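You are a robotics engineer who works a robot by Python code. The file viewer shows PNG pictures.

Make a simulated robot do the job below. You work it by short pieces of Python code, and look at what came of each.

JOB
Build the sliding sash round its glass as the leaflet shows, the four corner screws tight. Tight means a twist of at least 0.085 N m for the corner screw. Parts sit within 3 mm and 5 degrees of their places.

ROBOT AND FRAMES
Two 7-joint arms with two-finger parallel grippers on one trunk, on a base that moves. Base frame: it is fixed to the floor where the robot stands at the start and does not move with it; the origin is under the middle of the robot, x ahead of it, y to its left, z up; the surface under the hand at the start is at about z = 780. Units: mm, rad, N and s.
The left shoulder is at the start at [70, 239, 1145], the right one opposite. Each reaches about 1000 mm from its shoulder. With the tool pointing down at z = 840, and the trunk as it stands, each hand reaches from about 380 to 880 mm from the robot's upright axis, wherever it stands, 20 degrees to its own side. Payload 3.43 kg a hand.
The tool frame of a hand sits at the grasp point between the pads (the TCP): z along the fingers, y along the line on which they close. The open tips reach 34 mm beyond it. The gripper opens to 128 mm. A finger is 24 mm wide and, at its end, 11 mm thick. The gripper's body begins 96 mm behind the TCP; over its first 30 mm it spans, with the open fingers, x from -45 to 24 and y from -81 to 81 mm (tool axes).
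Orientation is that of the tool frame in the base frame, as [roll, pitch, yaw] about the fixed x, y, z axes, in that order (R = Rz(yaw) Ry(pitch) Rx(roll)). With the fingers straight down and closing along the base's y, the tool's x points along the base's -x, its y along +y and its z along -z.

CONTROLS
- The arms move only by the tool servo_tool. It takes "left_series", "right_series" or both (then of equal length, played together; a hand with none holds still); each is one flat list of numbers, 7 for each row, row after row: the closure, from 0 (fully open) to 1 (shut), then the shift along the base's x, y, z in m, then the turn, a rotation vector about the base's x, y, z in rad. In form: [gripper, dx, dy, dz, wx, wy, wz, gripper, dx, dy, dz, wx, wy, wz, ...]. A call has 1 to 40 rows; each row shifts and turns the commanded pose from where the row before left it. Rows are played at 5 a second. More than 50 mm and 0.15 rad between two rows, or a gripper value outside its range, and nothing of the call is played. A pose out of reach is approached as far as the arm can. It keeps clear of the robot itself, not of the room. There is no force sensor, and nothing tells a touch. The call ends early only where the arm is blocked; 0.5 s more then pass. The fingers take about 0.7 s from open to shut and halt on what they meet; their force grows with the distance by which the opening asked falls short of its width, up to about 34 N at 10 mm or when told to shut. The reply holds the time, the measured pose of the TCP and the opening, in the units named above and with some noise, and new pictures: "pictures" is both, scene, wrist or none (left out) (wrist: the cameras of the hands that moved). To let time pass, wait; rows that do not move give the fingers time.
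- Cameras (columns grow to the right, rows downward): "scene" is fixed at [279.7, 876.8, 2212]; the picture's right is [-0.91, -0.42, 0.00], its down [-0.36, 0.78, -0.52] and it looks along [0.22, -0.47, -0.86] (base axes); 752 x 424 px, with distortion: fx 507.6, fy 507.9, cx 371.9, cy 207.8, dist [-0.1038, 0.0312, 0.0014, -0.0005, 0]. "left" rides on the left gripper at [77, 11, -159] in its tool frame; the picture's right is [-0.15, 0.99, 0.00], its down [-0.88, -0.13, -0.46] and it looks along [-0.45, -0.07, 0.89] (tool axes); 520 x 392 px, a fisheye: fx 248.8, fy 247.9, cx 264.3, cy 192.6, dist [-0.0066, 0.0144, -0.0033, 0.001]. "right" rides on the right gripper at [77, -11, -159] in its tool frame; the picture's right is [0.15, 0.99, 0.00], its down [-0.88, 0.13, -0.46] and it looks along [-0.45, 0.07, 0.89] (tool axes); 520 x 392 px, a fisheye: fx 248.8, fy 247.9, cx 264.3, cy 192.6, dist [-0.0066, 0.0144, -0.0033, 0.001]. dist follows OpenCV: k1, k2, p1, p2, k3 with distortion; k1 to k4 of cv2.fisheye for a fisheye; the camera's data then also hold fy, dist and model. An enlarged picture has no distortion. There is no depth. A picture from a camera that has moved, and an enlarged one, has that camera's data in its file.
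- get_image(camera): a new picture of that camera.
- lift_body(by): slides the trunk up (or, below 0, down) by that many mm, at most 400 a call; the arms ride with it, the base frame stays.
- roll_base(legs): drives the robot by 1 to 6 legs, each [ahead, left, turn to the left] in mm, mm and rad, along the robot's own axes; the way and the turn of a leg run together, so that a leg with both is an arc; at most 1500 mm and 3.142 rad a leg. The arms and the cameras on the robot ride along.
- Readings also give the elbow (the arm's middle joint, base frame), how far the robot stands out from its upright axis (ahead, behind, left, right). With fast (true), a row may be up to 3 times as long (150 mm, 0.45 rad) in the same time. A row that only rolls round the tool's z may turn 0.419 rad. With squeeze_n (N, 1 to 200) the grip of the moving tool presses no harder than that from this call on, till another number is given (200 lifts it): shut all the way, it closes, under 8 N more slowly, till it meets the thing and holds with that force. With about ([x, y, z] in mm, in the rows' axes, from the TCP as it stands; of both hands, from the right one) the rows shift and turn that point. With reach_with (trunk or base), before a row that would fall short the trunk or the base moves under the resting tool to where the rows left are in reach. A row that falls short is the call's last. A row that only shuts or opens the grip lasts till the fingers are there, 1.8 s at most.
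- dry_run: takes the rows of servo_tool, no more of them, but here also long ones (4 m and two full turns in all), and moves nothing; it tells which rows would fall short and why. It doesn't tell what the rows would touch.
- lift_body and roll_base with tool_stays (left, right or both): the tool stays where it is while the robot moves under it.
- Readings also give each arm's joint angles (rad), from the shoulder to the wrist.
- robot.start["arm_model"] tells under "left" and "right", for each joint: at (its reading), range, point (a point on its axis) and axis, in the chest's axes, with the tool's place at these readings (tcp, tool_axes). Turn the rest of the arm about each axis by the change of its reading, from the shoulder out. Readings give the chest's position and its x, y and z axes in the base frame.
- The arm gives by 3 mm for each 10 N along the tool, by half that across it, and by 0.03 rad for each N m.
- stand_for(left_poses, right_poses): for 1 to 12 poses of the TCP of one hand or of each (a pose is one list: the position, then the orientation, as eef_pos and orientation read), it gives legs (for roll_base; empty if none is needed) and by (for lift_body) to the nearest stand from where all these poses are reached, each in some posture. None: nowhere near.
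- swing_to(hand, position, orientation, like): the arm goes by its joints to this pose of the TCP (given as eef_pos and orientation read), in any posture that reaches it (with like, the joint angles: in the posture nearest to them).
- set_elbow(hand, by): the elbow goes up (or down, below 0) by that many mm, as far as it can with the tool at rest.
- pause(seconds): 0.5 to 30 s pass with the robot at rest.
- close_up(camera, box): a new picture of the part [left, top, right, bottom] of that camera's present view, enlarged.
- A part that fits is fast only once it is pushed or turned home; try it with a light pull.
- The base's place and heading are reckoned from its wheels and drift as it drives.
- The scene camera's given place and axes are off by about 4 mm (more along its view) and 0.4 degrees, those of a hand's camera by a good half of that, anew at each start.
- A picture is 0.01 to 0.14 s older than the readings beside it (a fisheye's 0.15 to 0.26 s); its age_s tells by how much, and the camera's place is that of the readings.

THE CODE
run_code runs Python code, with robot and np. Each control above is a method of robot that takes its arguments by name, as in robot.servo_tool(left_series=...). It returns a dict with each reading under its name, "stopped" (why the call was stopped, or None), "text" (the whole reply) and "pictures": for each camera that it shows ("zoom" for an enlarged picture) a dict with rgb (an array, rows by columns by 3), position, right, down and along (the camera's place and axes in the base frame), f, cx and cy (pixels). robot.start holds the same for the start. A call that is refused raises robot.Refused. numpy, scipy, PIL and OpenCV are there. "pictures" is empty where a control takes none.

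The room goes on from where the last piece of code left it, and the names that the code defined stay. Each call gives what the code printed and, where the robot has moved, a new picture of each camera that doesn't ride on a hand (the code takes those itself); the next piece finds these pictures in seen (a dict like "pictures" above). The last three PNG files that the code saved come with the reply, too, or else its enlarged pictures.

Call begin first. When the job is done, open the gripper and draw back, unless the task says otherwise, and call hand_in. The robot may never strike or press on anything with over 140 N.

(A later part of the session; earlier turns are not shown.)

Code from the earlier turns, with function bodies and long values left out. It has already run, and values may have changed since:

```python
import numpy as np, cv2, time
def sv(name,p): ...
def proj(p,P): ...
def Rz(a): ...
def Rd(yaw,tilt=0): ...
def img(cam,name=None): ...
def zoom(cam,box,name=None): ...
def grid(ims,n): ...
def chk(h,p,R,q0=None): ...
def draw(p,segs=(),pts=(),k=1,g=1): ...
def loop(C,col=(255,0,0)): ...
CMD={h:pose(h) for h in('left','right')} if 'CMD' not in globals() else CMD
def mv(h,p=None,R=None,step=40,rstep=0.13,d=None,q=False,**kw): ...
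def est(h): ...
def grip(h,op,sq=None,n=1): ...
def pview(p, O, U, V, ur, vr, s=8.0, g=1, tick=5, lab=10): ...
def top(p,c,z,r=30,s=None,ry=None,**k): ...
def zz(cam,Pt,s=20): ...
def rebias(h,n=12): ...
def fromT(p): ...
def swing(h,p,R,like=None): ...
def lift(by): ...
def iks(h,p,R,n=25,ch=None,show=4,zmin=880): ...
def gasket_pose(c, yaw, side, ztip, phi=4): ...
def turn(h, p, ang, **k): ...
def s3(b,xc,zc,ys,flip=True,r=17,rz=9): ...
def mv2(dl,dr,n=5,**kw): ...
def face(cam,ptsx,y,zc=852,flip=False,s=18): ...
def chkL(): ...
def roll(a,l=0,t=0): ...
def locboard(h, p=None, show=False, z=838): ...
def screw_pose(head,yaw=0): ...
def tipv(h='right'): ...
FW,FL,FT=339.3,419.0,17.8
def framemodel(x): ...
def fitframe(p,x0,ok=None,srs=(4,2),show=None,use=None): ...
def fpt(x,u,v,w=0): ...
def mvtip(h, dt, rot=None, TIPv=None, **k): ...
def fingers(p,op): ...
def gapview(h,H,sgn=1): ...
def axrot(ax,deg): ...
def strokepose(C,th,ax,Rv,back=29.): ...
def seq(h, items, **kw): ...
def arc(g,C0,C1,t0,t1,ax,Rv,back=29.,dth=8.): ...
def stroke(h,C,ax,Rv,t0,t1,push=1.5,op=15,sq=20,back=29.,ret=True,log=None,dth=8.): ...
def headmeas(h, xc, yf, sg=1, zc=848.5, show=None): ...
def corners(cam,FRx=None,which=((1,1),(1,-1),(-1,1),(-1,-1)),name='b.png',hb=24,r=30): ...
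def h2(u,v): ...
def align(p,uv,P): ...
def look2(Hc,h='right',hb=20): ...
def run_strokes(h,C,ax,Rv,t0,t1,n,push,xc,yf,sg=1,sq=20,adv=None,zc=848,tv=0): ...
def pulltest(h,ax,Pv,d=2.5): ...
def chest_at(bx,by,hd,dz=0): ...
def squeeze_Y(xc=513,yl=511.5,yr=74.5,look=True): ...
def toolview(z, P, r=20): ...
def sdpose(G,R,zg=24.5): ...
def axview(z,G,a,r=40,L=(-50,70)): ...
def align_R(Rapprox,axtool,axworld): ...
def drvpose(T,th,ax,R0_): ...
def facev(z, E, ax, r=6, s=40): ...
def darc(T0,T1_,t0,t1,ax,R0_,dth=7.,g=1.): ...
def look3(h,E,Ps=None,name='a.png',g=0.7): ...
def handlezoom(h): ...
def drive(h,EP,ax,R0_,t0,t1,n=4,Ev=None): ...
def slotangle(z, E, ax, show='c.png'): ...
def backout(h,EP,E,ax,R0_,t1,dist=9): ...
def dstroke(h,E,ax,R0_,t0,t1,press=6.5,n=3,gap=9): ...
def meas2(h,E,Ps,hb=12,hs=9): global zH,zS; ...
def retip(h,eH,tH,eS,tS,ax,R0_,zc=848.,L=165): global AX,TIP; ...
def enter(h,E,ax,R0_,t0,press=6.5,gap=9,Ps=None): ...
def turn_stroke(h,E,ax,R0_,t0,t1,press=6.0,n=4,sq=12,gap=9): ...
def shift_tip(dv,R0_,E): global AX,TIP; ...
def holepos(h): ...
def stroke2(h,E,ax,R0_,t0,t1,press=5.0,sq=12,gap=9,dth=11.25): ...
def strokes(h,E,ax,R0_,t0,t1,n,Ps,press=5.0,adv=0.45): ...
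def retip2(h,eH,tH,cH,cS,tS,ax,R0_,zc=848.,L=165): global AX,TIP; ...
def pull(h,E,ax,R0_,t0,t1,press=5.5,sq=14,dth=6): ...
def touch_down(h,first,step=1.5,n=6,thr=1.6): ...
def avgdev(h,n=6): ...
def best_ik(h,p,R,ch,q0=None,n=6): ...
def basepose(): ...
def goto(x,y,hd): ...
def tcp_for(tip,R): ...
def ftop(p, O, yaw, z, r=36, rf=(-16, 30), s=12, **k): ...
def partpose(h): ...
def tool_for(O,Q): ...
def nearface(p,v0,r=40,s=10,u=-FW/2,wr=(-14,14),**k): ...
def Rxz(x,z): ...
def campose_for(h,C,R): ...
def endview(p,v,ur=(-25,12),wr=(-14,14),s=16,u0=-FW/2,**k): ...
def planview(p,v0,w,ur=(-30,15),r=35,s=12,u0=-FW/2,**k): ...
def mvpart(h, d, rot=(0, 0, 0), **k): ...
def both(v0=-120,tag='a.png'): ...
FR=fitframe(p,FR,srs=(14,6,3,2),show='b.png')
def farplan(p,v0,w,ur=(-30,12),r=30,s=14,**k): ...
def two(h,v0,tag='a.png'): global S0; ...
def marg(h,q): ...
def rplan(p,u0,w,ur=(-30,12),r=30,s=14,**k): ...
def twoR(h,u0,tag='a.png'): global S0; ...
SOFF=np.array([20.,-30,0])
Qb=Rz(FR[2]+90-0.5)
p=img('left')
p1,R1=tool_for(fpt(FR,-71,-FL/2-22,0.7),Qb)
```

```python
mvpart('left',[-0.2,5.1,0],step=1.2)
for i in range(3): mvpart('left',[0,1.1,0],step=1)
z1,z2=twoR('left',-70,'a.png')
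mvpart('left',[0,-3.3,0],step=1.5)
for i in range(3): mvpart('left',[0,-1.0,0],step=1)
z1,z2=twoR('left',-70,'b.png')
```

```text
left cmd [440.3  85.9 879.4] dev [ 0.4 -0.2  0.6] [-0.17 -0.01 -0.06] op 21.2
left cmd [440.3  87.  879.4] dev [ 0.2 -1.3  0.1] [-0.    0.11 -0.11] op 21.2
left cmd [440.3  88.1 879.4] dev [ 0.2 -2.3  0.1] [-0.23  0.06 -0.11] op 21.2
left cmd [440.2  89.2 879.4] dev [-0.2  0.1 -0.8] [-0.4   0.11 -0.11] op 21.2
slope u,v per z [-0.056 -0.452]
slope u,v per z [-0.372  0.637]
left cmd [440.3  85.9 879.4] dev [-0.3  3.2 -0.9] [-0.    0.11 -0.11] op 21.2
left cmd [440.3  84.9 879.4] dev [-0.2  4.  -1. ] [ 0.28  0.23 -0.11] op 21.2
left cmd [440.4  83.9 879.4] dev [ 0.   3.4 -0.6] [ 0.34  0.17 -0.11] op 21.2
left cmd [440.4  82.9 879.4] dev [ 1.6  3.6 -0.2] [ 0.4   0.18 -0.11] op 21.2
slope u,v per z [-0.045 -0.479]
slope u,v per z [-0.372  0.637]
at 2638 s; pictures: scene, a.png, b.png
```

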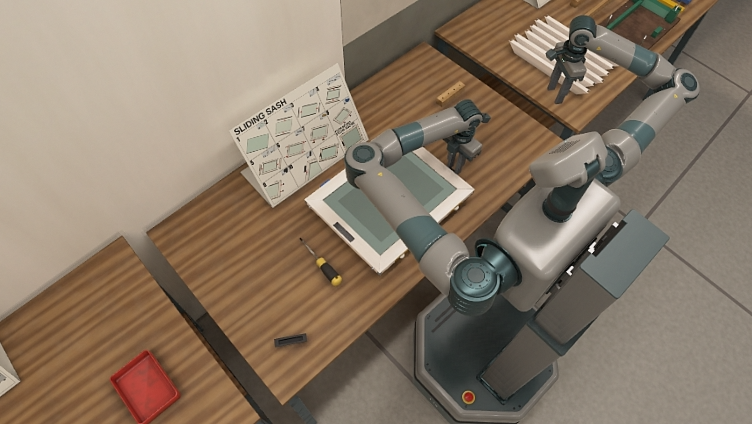

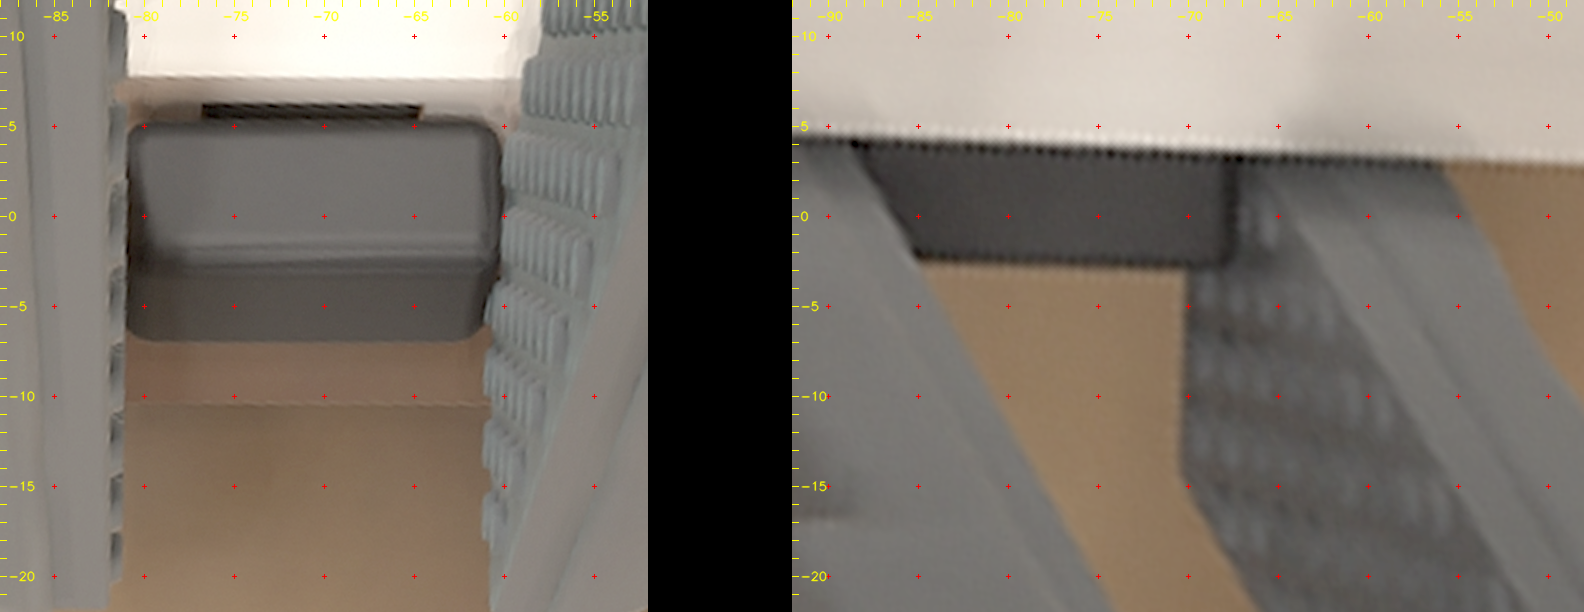

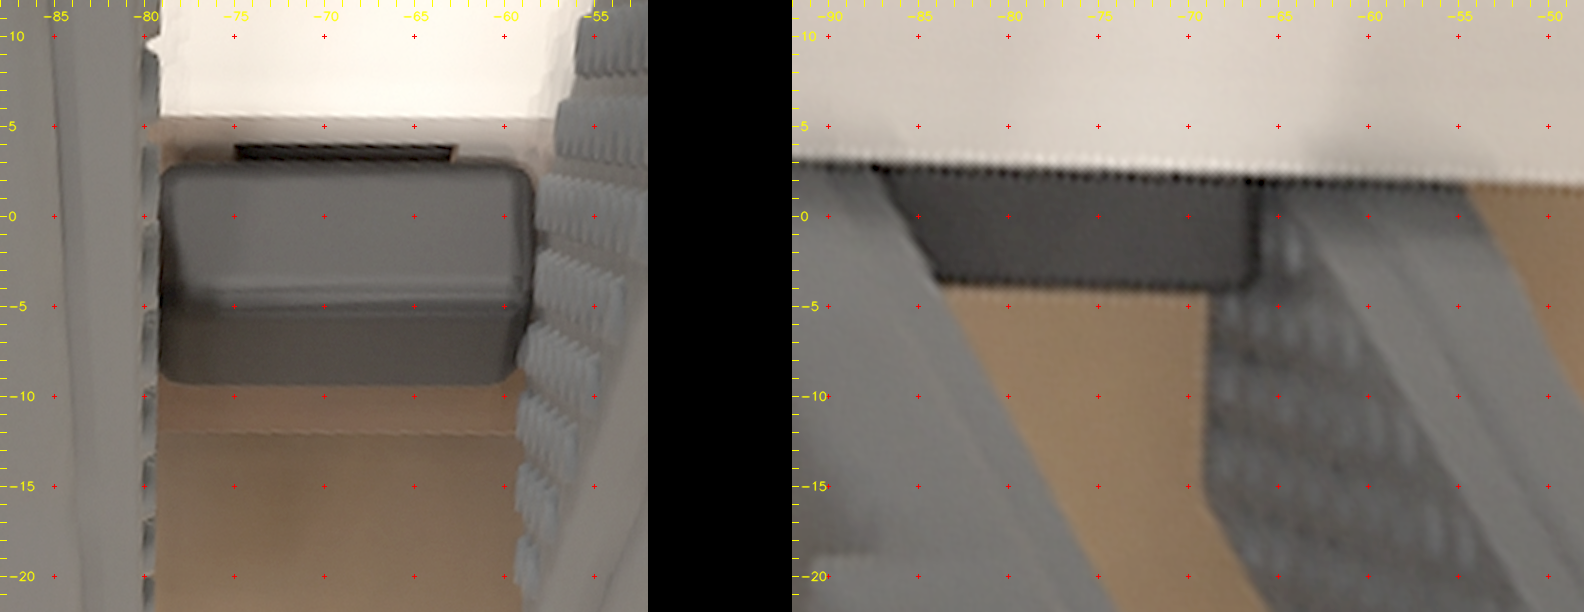

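```python
mvpart('left',[0,3.0,0],step=1.5)
grip('left',36)
mvpart('left',[0,-10,0]); mv('left',d=[0,0,110]); mv('left',[520,350,1000],Rd(90,0))
goto(-100,335,0)
grip('left',70)
mv('left',[390,830,900],Rd(120,0))
robot.pause(seconds=0.5); rebias('left')
pl=img('left'); sv('a.png',grid([draw(pl,k=1.5),top(pl,[385,830],790,r=70,s=4.2,tick=10,lab=20,g=0.7)],2))
S0=img('scene'); sv('b.png',grid([zoom('scene',[298,143,326,177]),zoom('scene',[300,147,318,157])],2))
```

```text
left cmd [440.3  85.9 879.4] dev [ 1.7  0.7 -0.1] [ 0.29  0.17 -0.11] op 21.2
left opening 36.2
left cmd [440.5  75.9 879.4] dev [ 0.5 -0.2  0.9] [-0.06 -0.07 -0.11] op 36.2
left cmd [440.5  75.9 989.4] dev [ 0.2  1.  -0.3] [-0.17 -0.18 -0.11] op 36.2
left cmd [ 520.  350. 1000.] dev [1.  0.2 0.2] [-0.11 -0.03  0.39] op 36.2
(array([-99.584, 328.94 ]), np.float64(0.28597002113337666)) None [ 414.  450. 1000.] [ 261. -197. 1019.]
left opening 70.1
left cmd [390. 830. 900.] dev [-1.4 -0.1  1.1] [-0.35 -0.31  0.07] op 70.1
rebias left [ 0.12   0.521 -0.3  ] [-0.029  0.056 -0.114] 12
at 2649 s; pictures: scene, a.png, b.png
```

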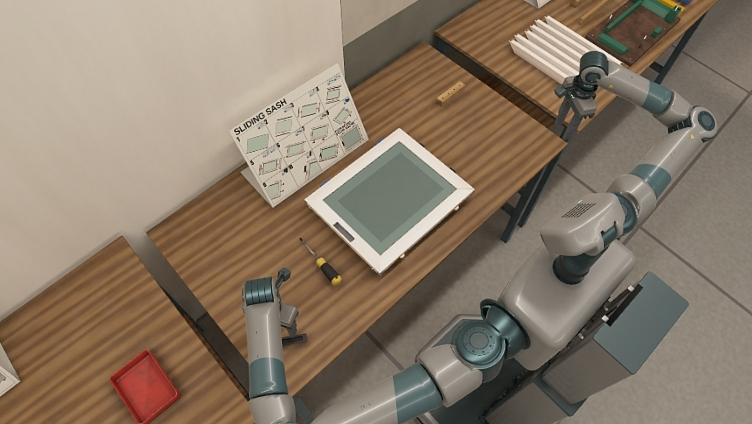

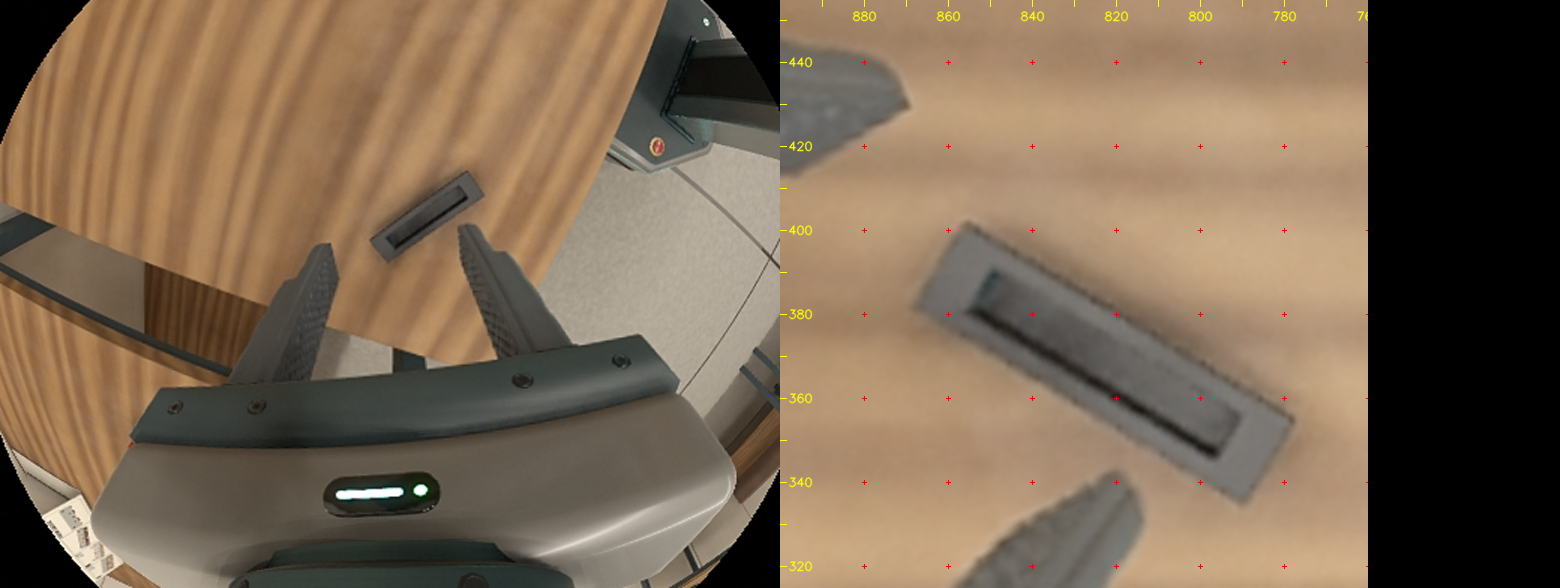

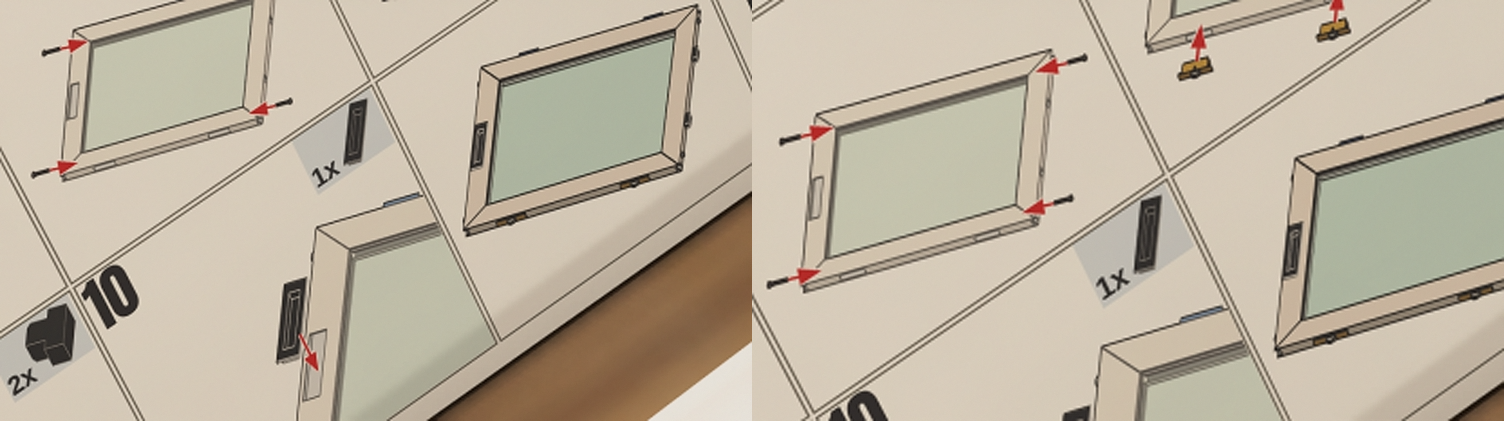

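```python
yaw=149.; F=np.array([368.5,822.5,0]); R=Rd(yaw,0); f=Rz(yaw)[:,0]; l=Rz(yaw)[:,1]
grip('left',106)
tip=F.copy(); tip[2]=815
mv('left',tcp_for(tip,R),R,step=20)
robot.pause(seconds=0.5); rebias('left')
z1=zz('left',[F[0],F[1],786],62)
sv('a.png',grid([ftop(z1,F,yaw,790,r=52,rf=(-22,20),s=12,tick=1,lab=5,g=0.6),ftop(z1,F,yaw,779,r=52,rf=(-22,20),s=12,tick=1,lab=5,g=0.6)],1))
S0=img('scene'); z2=zoom('scene',[291-24,340-13,291+24,340+13]); sv('b.png',draw(z2,g=0.6))
```

```text
left opening 106.0
left cmd [368.5 822.5 849.3] dev [-0.  -1.1  0.9] [0.06 0.03 0.12] op 106.0
rebias left [ 0.461 -1.524  0.3  ] [-0.019 -0.134  0.121] 2
at 2652 s; pictures: scene, a.png, b.png
```

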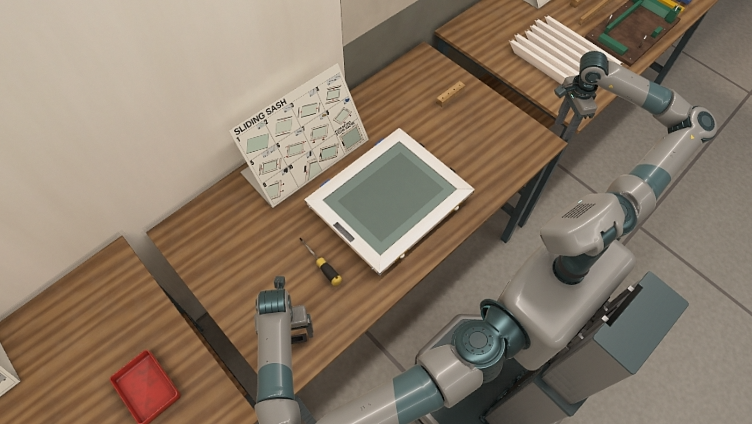

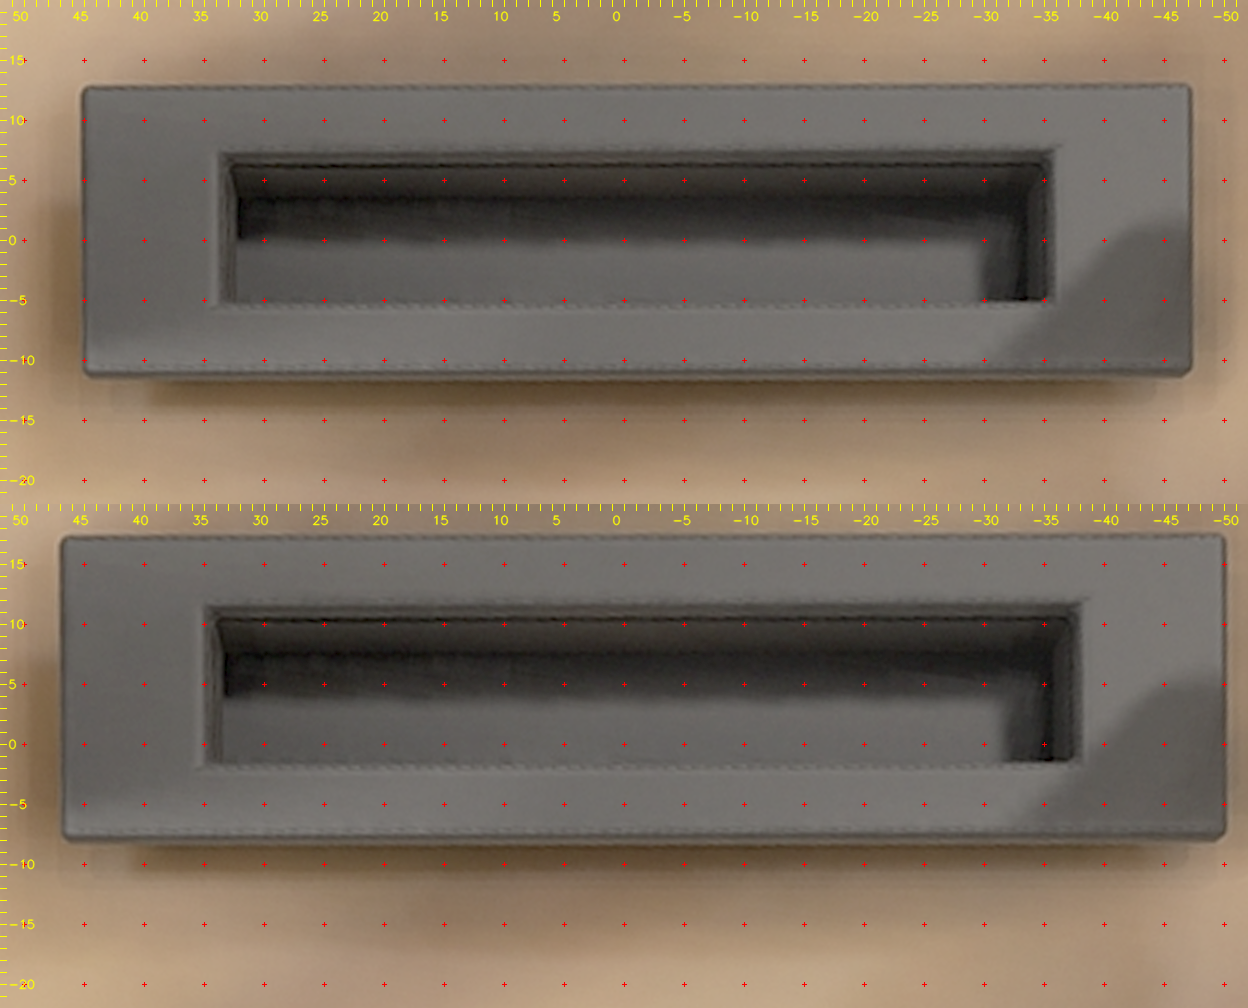

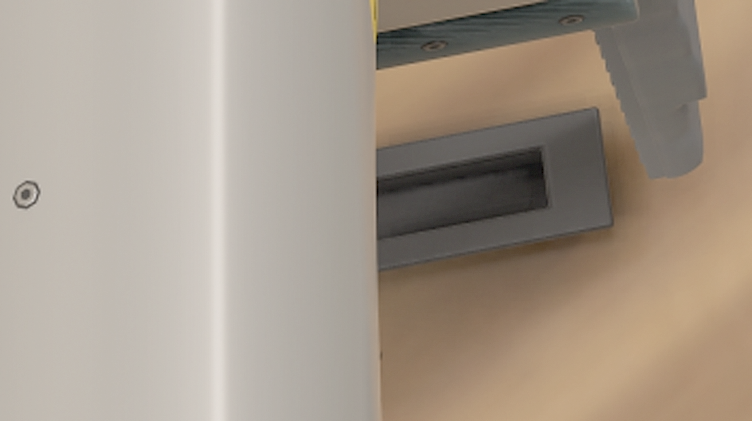

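```python
F=F-1.1*l+1.1*f
p0,_=CMD['left']
mv('left',p0-110*f+[0,0,10],Rd(yaw,25),step=25)
robot.pause(seconds=0.5); rebias('left')
z2=zz('left',[F[0],F[1],786],55); print(z2['position'],z1['position'])
def sidev(p,O,yaw,fw,r=52,zr=(772,806),s=12,**k):
    Q=Rz(yaw); return pview(p,np.array([O[0],O[1],0])+Q[:,0]*fw,Q[:,1],[0,0,1],(r,-r),zr,s,**k)
sv('a.png',grid([ftop(z2,F,yaw,790,r=52,rf=(-22,20),s=12,tick=1,lab=5,g=0.6),sidev(z2,F,yaw,-9,g=0.6,tick=1,lab=5)],1))
d=Rz(yaw).T@(z2['position']-[F[0],F[1],790]); print(d); d=Rz(yaw).T@(z1['position']-[F[0],F[1],790]); print(d)
```

```text
left cmd [463.2 764.3 859.6] dev [ 0.   0.3 -0.7] [0.13 0.16 0.16] op 106.0
rebias left [ 0.003  0.308 -0.7  ] [0.134 0.164 0.16 ] 1
[577.515 686.334 971.89 ] [ 430.27   774.283 1011.066]
[-250.391   10.167  181.89 ]
[-78.881  10.616 221.066]
at 2654 s; pictures: scene, a.png
```

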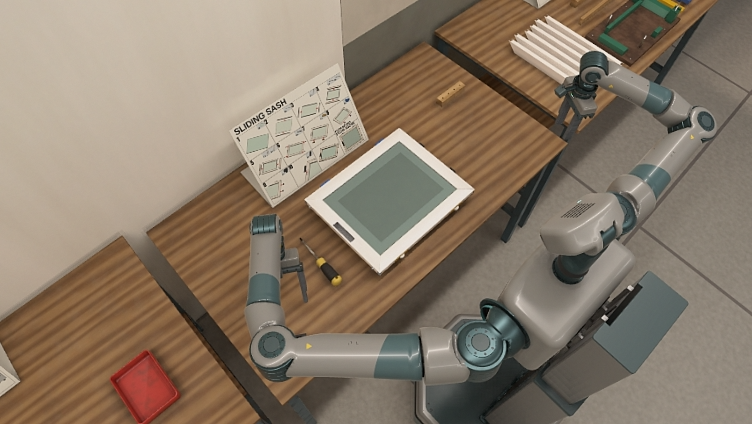

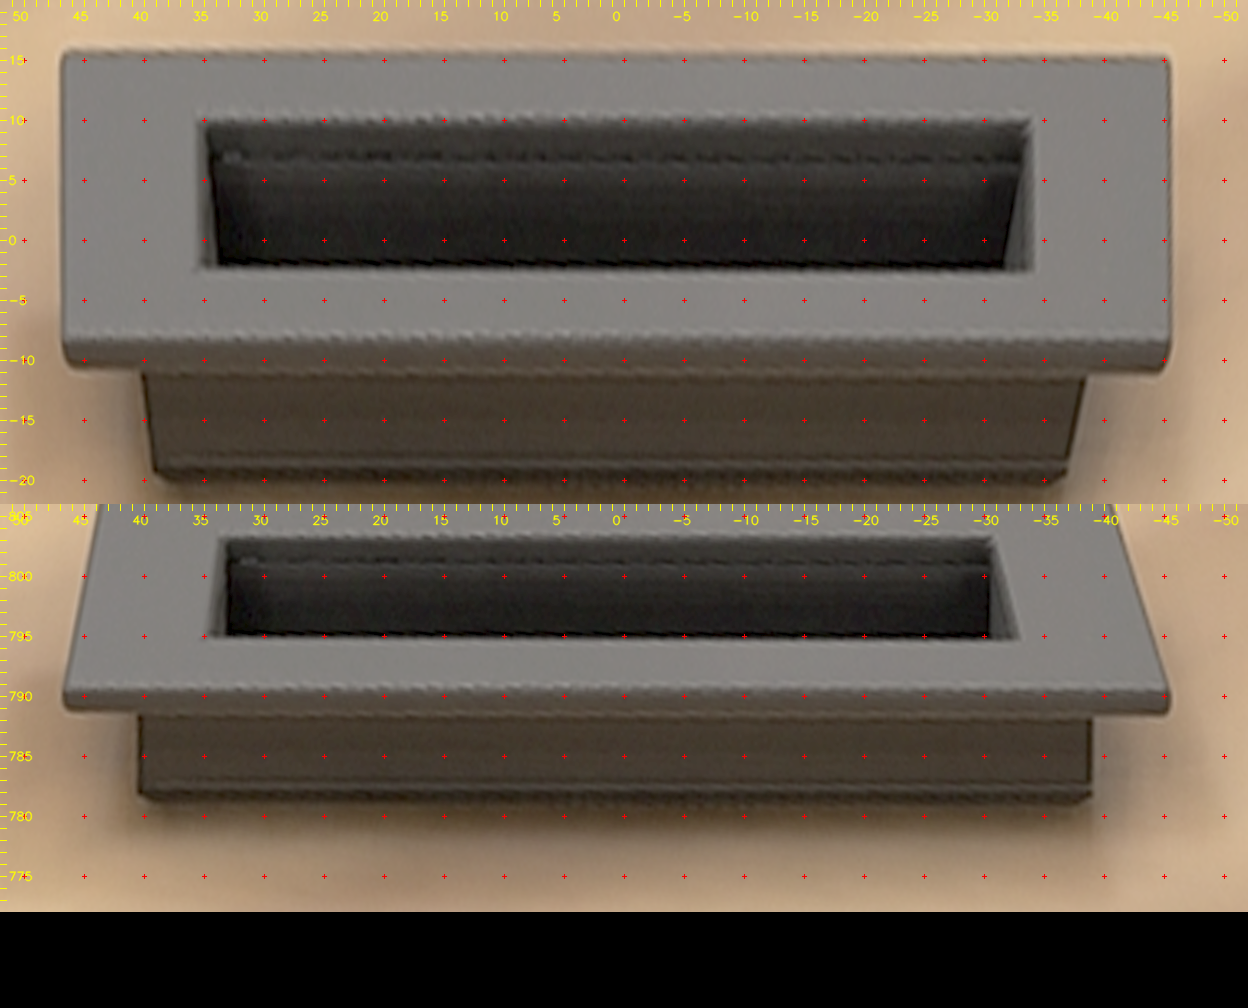

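```python
F=F-0.7*f
tip=F.copy(); tip[2]=815
mv('left',tcp_for(tip,R),R,step=25)
tip[2]=787
mv('left',tcp_for(tip,R),R,step=6)
robot.pause(seconds=0.5); rebias('left')
z1=zz('left',[F[0],F[1],788],72); print(est('left')[0])
sv('a.png',ftop(z1,F,yaw,791.5,r=60,rf=(-22,22),s=11,tick=1,lab=5,g=0.6))
```

```text
left cmd [368.7 823.6 849.3] dev [0.8 0.1 0.7] [ 0.02 -0.01 -0.05] op 106.0
left cmd [368.7 823.6 821.3] dev [-0.5 -1.7  1.9] [0.12 0.13 0.  ] op 106.0
rebias left [ 0.158 -0.769  1.3  ] [ 0.069  0.059 -0.026] 2
[368.5   822.329 822.972]
at 2657 s; pictures: scene, a.png
```

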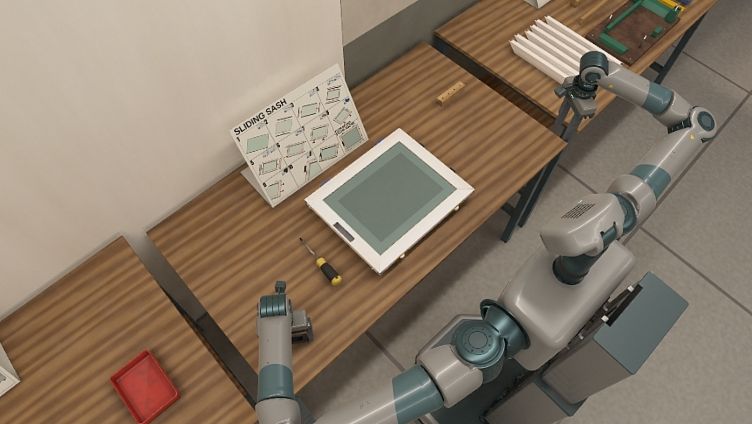

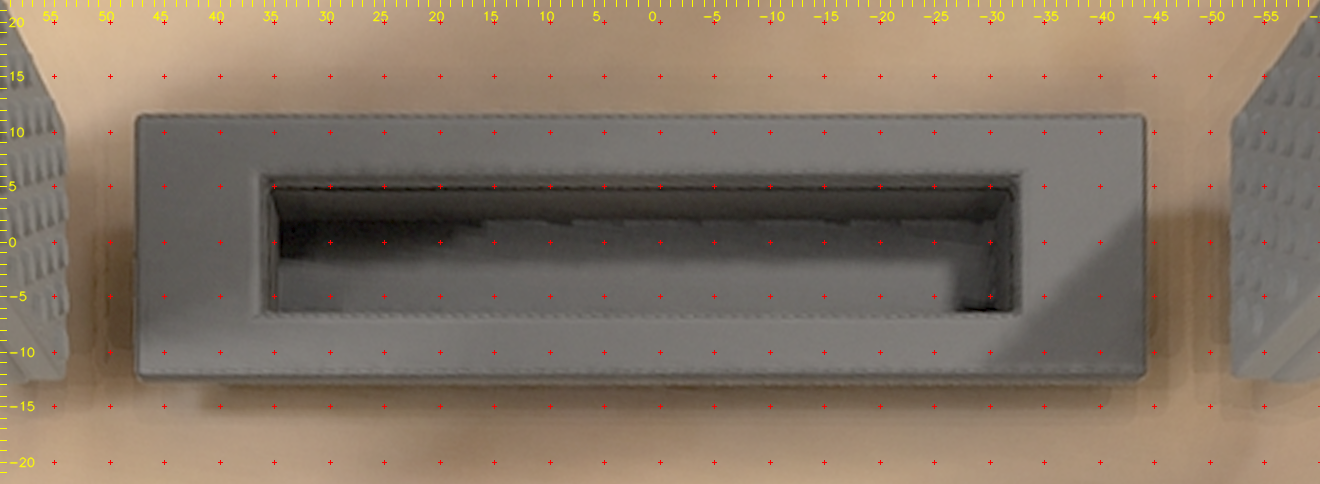

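```python
mv('left',d=0.7*l-0.8*f+[0,0,-2.0])
grip('left',0,sq=15); robot.pause(seconds=0.5)
P,R=est('left'); print(P)
O=F+1.75*l-0.25*f; O[2]=789.5      # plate's underside, centre
PT=(R.T@(O-P),R.T@Rz(yaw)); print(PT[0])
mv('left',d=[0,0,25],step=8); robot.pause(seconds=0.5)
O,Qp=partpose('left')
z1=zz('left',O,70); sv('a.png',ftop(z1,O,yaw,O[2]+2,r=60,rf=(-22,22),s=11,tick=1,lab=5,g=0.6))
```

```text
left cmd [369.2 821.9 820.6] dev [-1.1  1.1  1.1] [-0.01 -0.03  0.03] op 106.0
left opening 91.3
[368.672 822.497 821.406]
[-0.383  0.725 31.905]
left cmd [369.2 821.9 845.6] dev [-1.1  1.1  0.5] [-0.22 -0.24  0.09] op 91.2
at 2662 s; pictures: scene, a.png
```

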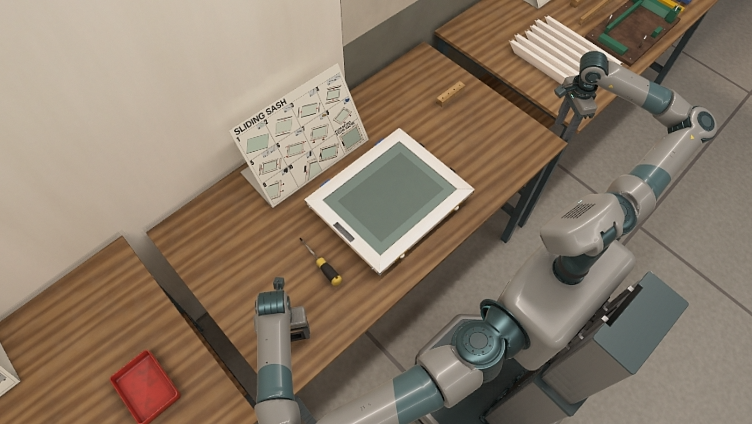

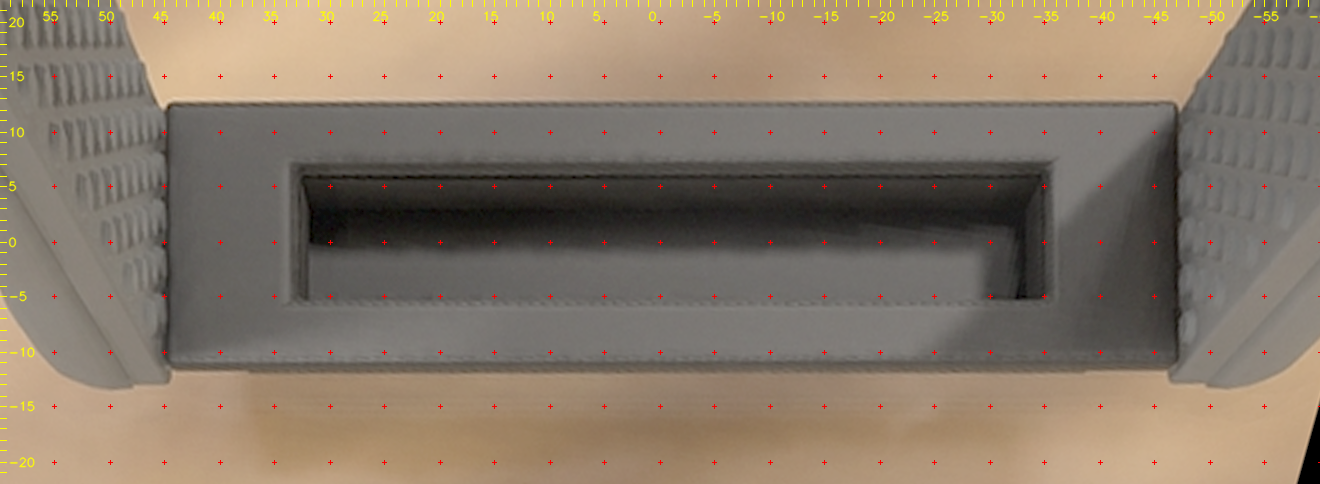

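```python
P,R=est('left'); PT=(PT[0]+R.T@(-1.2*l+0.8*f),PT[1]); print(PT[0])
mv('left',d=[0,0,100],step=25)
Qh=Rz(FR[2]+90); VP=FL/2-13.7
p1,R1=tool_for(fpt(FR,0,VP-30,FT/2+70),Qh); chk('left',p1,R1); mv('left',p1,R1)
p1,R1=tool_for(fpt(FR,0,VP-28,FT/2+18),Qh); mv('left',p1,R1,step=15)
robot.pause(seconds=0.5); rebias('left')
def hplan(p,w,vr=(-40,22),r=56,s=11,**k):
    Q=Rz(FR[2]); return pview(p,fpt(FR,0,VP,FT/2+w),Q[:,0],Q[:,1],(-r,r),vr,s,**k)
z1=zz('left',fpt(FR,0,VP-10,FT/2),68); sv('a.png',hplan(z1,0,tick=1,lab=5,g=0.8))
```

```text
[-1.182 -0.475 31.903]
left cmd [369.2 821.9 945.6] dev [-0.3  0.4 -0.6] [-0.22 -0.24  0.09] op 91.2
[ 1.567  0.563 -1.446  1.748 -1.548  1.691 -0.362] err 0.0 elbow [ 347.  770. 1153.] wrist [ 502.  472. 1195.]
left cmd [502.1 471.7 958.6] dev [-2.   0.7  0.6] [-0.3  -0.23 -0.11] op 91.2
left cmd [502.1 473.7 906.6] dev [ 0.2  1.3 -0.7] [-0.3  -0.23 -0.11] op 91.2
rebias left [-0.994  1.07   0.575] [-0.216 -0.234  0.057] 6
at 2668 s; pictures: scene, a.png
```

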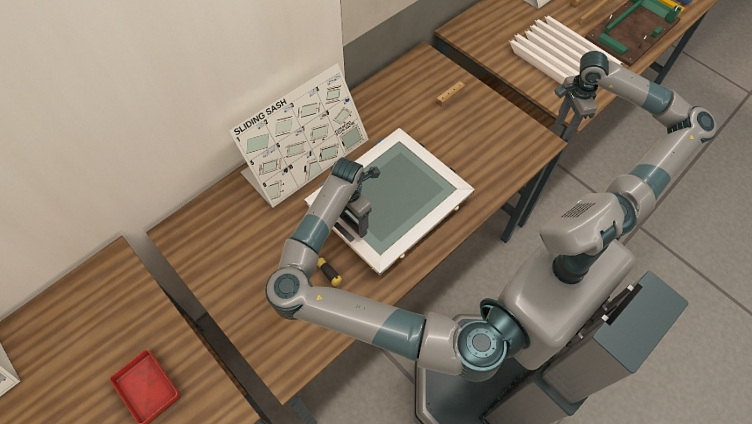

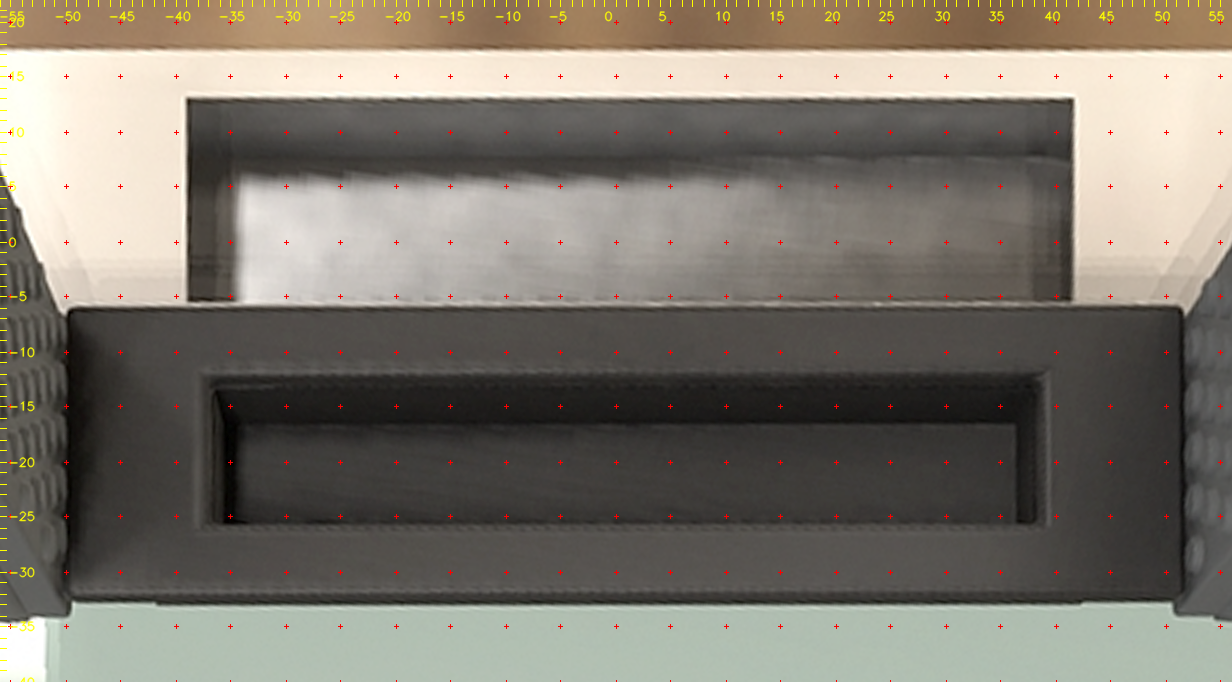

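```python
O,_=partpose('left'); cur=Rz(FR[2]).T@(O-fpt(FR,0,VP,FT/2)); print(cur)
mvpart('left',[1.35-cur[0],3.85-cur[1],0],step=10)
mvpart('left',[0,0,13-cur[2]],step=3)
def twoH(tag='a.png',w=0):
    global S0
    robot.pause(seconds=0.5)
    z1=zz('left',fpt(FR,0,VP,FT/2),68)
    S0=img('scene'); u,v=proj(S0,fpt(FR,0,VP,FT/2)+SOFF)[0]; z2=zoom('scene',[round(u-32),round(v-18),round(u+32),round(v+18)])
    z2=dict(z2); z2['position']=z2['position']-SOFF
    sv(tag,grid([hplan(z1,0,vr=(-30,26),tick=1,lab=5,g=0.7),hplan(z2,0,vr=(-26,26),tick=1,lab=5,g=0.7)],1))
    P=fpt(FR,0,VP,FT/2); Q=Rz(FR[2])
    for z in(z1,z2):
        d=Q.T@(z['position']-P); print('cam',d.round(1),(d[:2]/d[2]).round(3))
    O,_=partpose('left'); print('handle',(Q.T@(O-P)).round(2))
    return z1,z2
SOFF=np.array([18.,-30,0])
z1,z2=twoH()
```

```text
[ -0.094 -26.924  17.812]
left cmd [501.9 505.6 907.1] dev [ 0.4 -0.  -0.8] [-0.2   0.   -0.17] op 91.2
left cmd [501.9 505.6 902.3] dev [ 1.5  1.  -1.2] [-0.09  0.12 -0.17] op 91.2
cam [ -8.  -72.4 206.6] [-0.039 -0.35 ]
cam [-572.7  458.1 1355.4] [-0.423  0.338]
handle [ 1.5   4.29 13.01]
at 2670 s; pictures: scene, a.png
```

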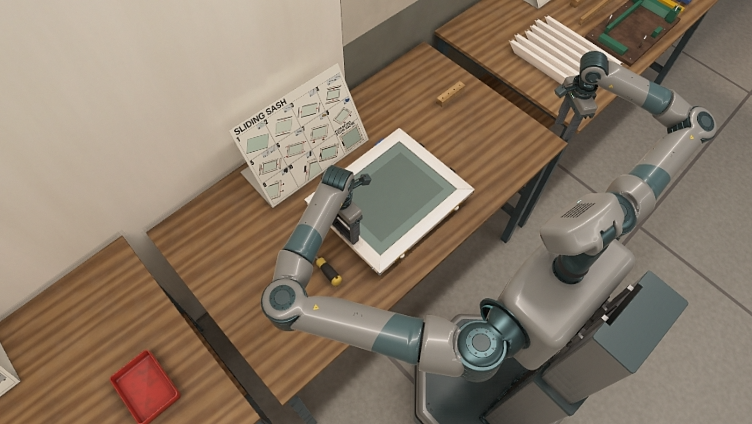

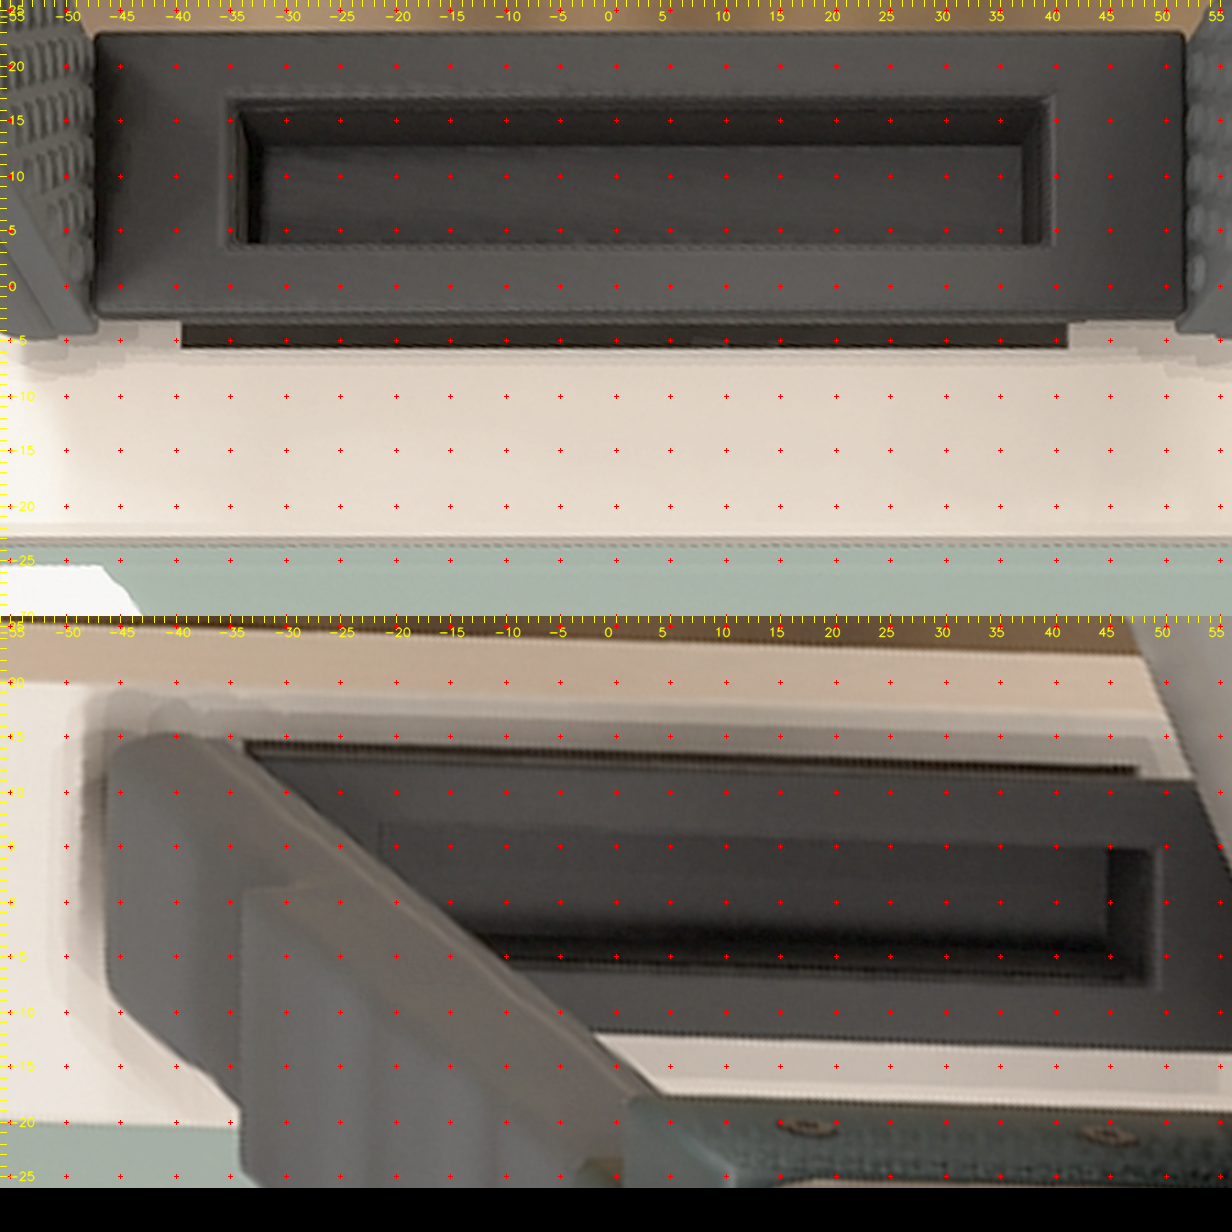

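```python
mvpart('left',[-0.8,-0.7,-1])
for i in range(4): mvpart('left',[0,0,-2],step=1)
z1,z2=twoH()
```

```text
left cmd [501.1 504.9 901.3] dev [ 0.7  1.3 -0.4] [-0.15  0.06 -0.11] op 91.2
left cmd [501.1 504.9 899.3] dev [ 1.7  1.1 -0.4] [-0.15  0.06 -0.22] op 91.2
left cmd [501.1 504.9 897.3] dev [ 1.  -0.4 -0.6] [-0.14  0.   -0.22] op 91.2
left cmd [501.1 504.9 895.3] dev [1.3 1.2 0.2] [-0.14  0.   -0.22] op 91.2
left cmd [501.1 504.9 893.3] dev [ 0.1 -0.3 -0.1] [-0.15  0.06 -0.22] op 91.2
cam [ -9.9 -73.7 198.3] [-0.05  -0.372]
cam [-572.7  458.1 1355.4] [-0.423  0.338]
handle [-0.19  2.81  4.69]
at 2674 s; pictures: scene, a.png
```

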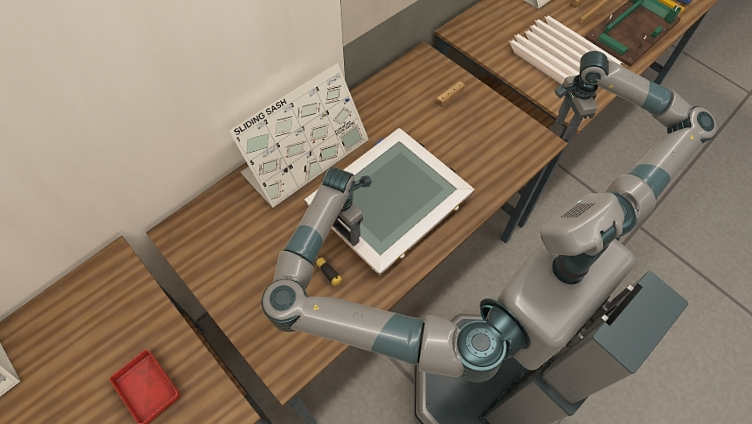

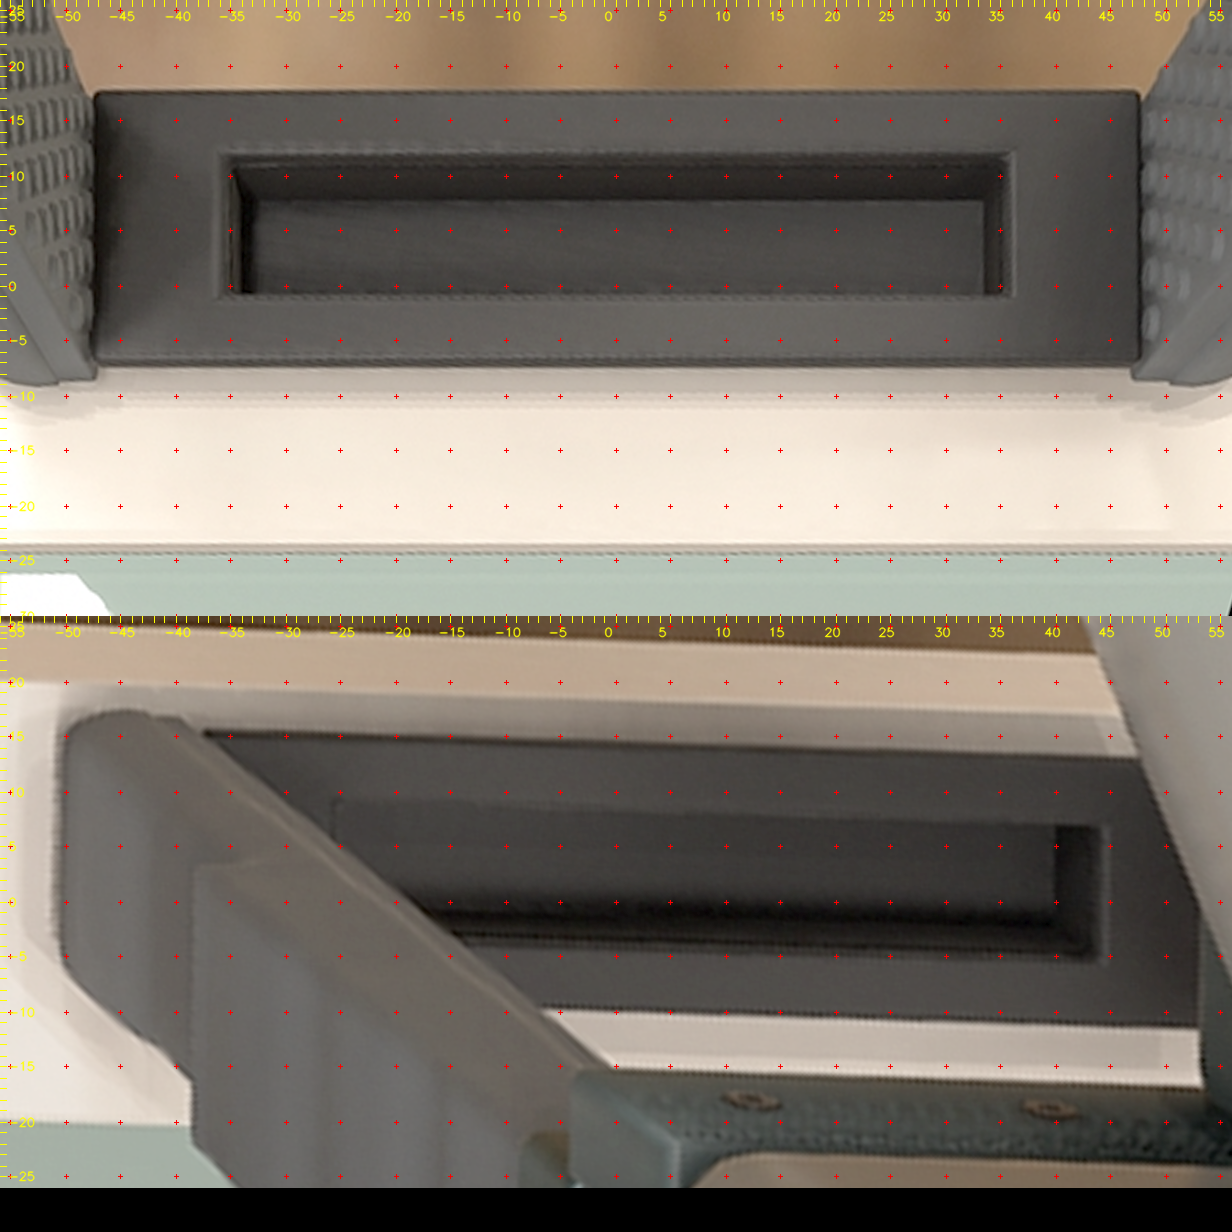

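```python
mvpart('left',[0,0,-2],step=1)
grip('left',99)
mvpart('left',[0,0,8],step=3)
grip('left',68)
z1,z2=twoH()
```

```text
left cmd [501.1 504.9 891.3] dev [ 1.5 -1.   0.9] [-0.15  0.06 -0.22] op 91.2
left opening 99.2
left cmd [501.1 504.9 899.3] dev [ 0.9  0.1 -0.6] [ 0.02  0.3  -0.05] op 99.2
left opening 67.7
cam [ -9.  -73.8 204.1] [-0.044 -0.361]
cam [-572.7  458.1 1355.4] [-0.423  0.338]
handle [ 0.01  3.29 10.69]
at 2679 s; pictures: scene, a.png
```

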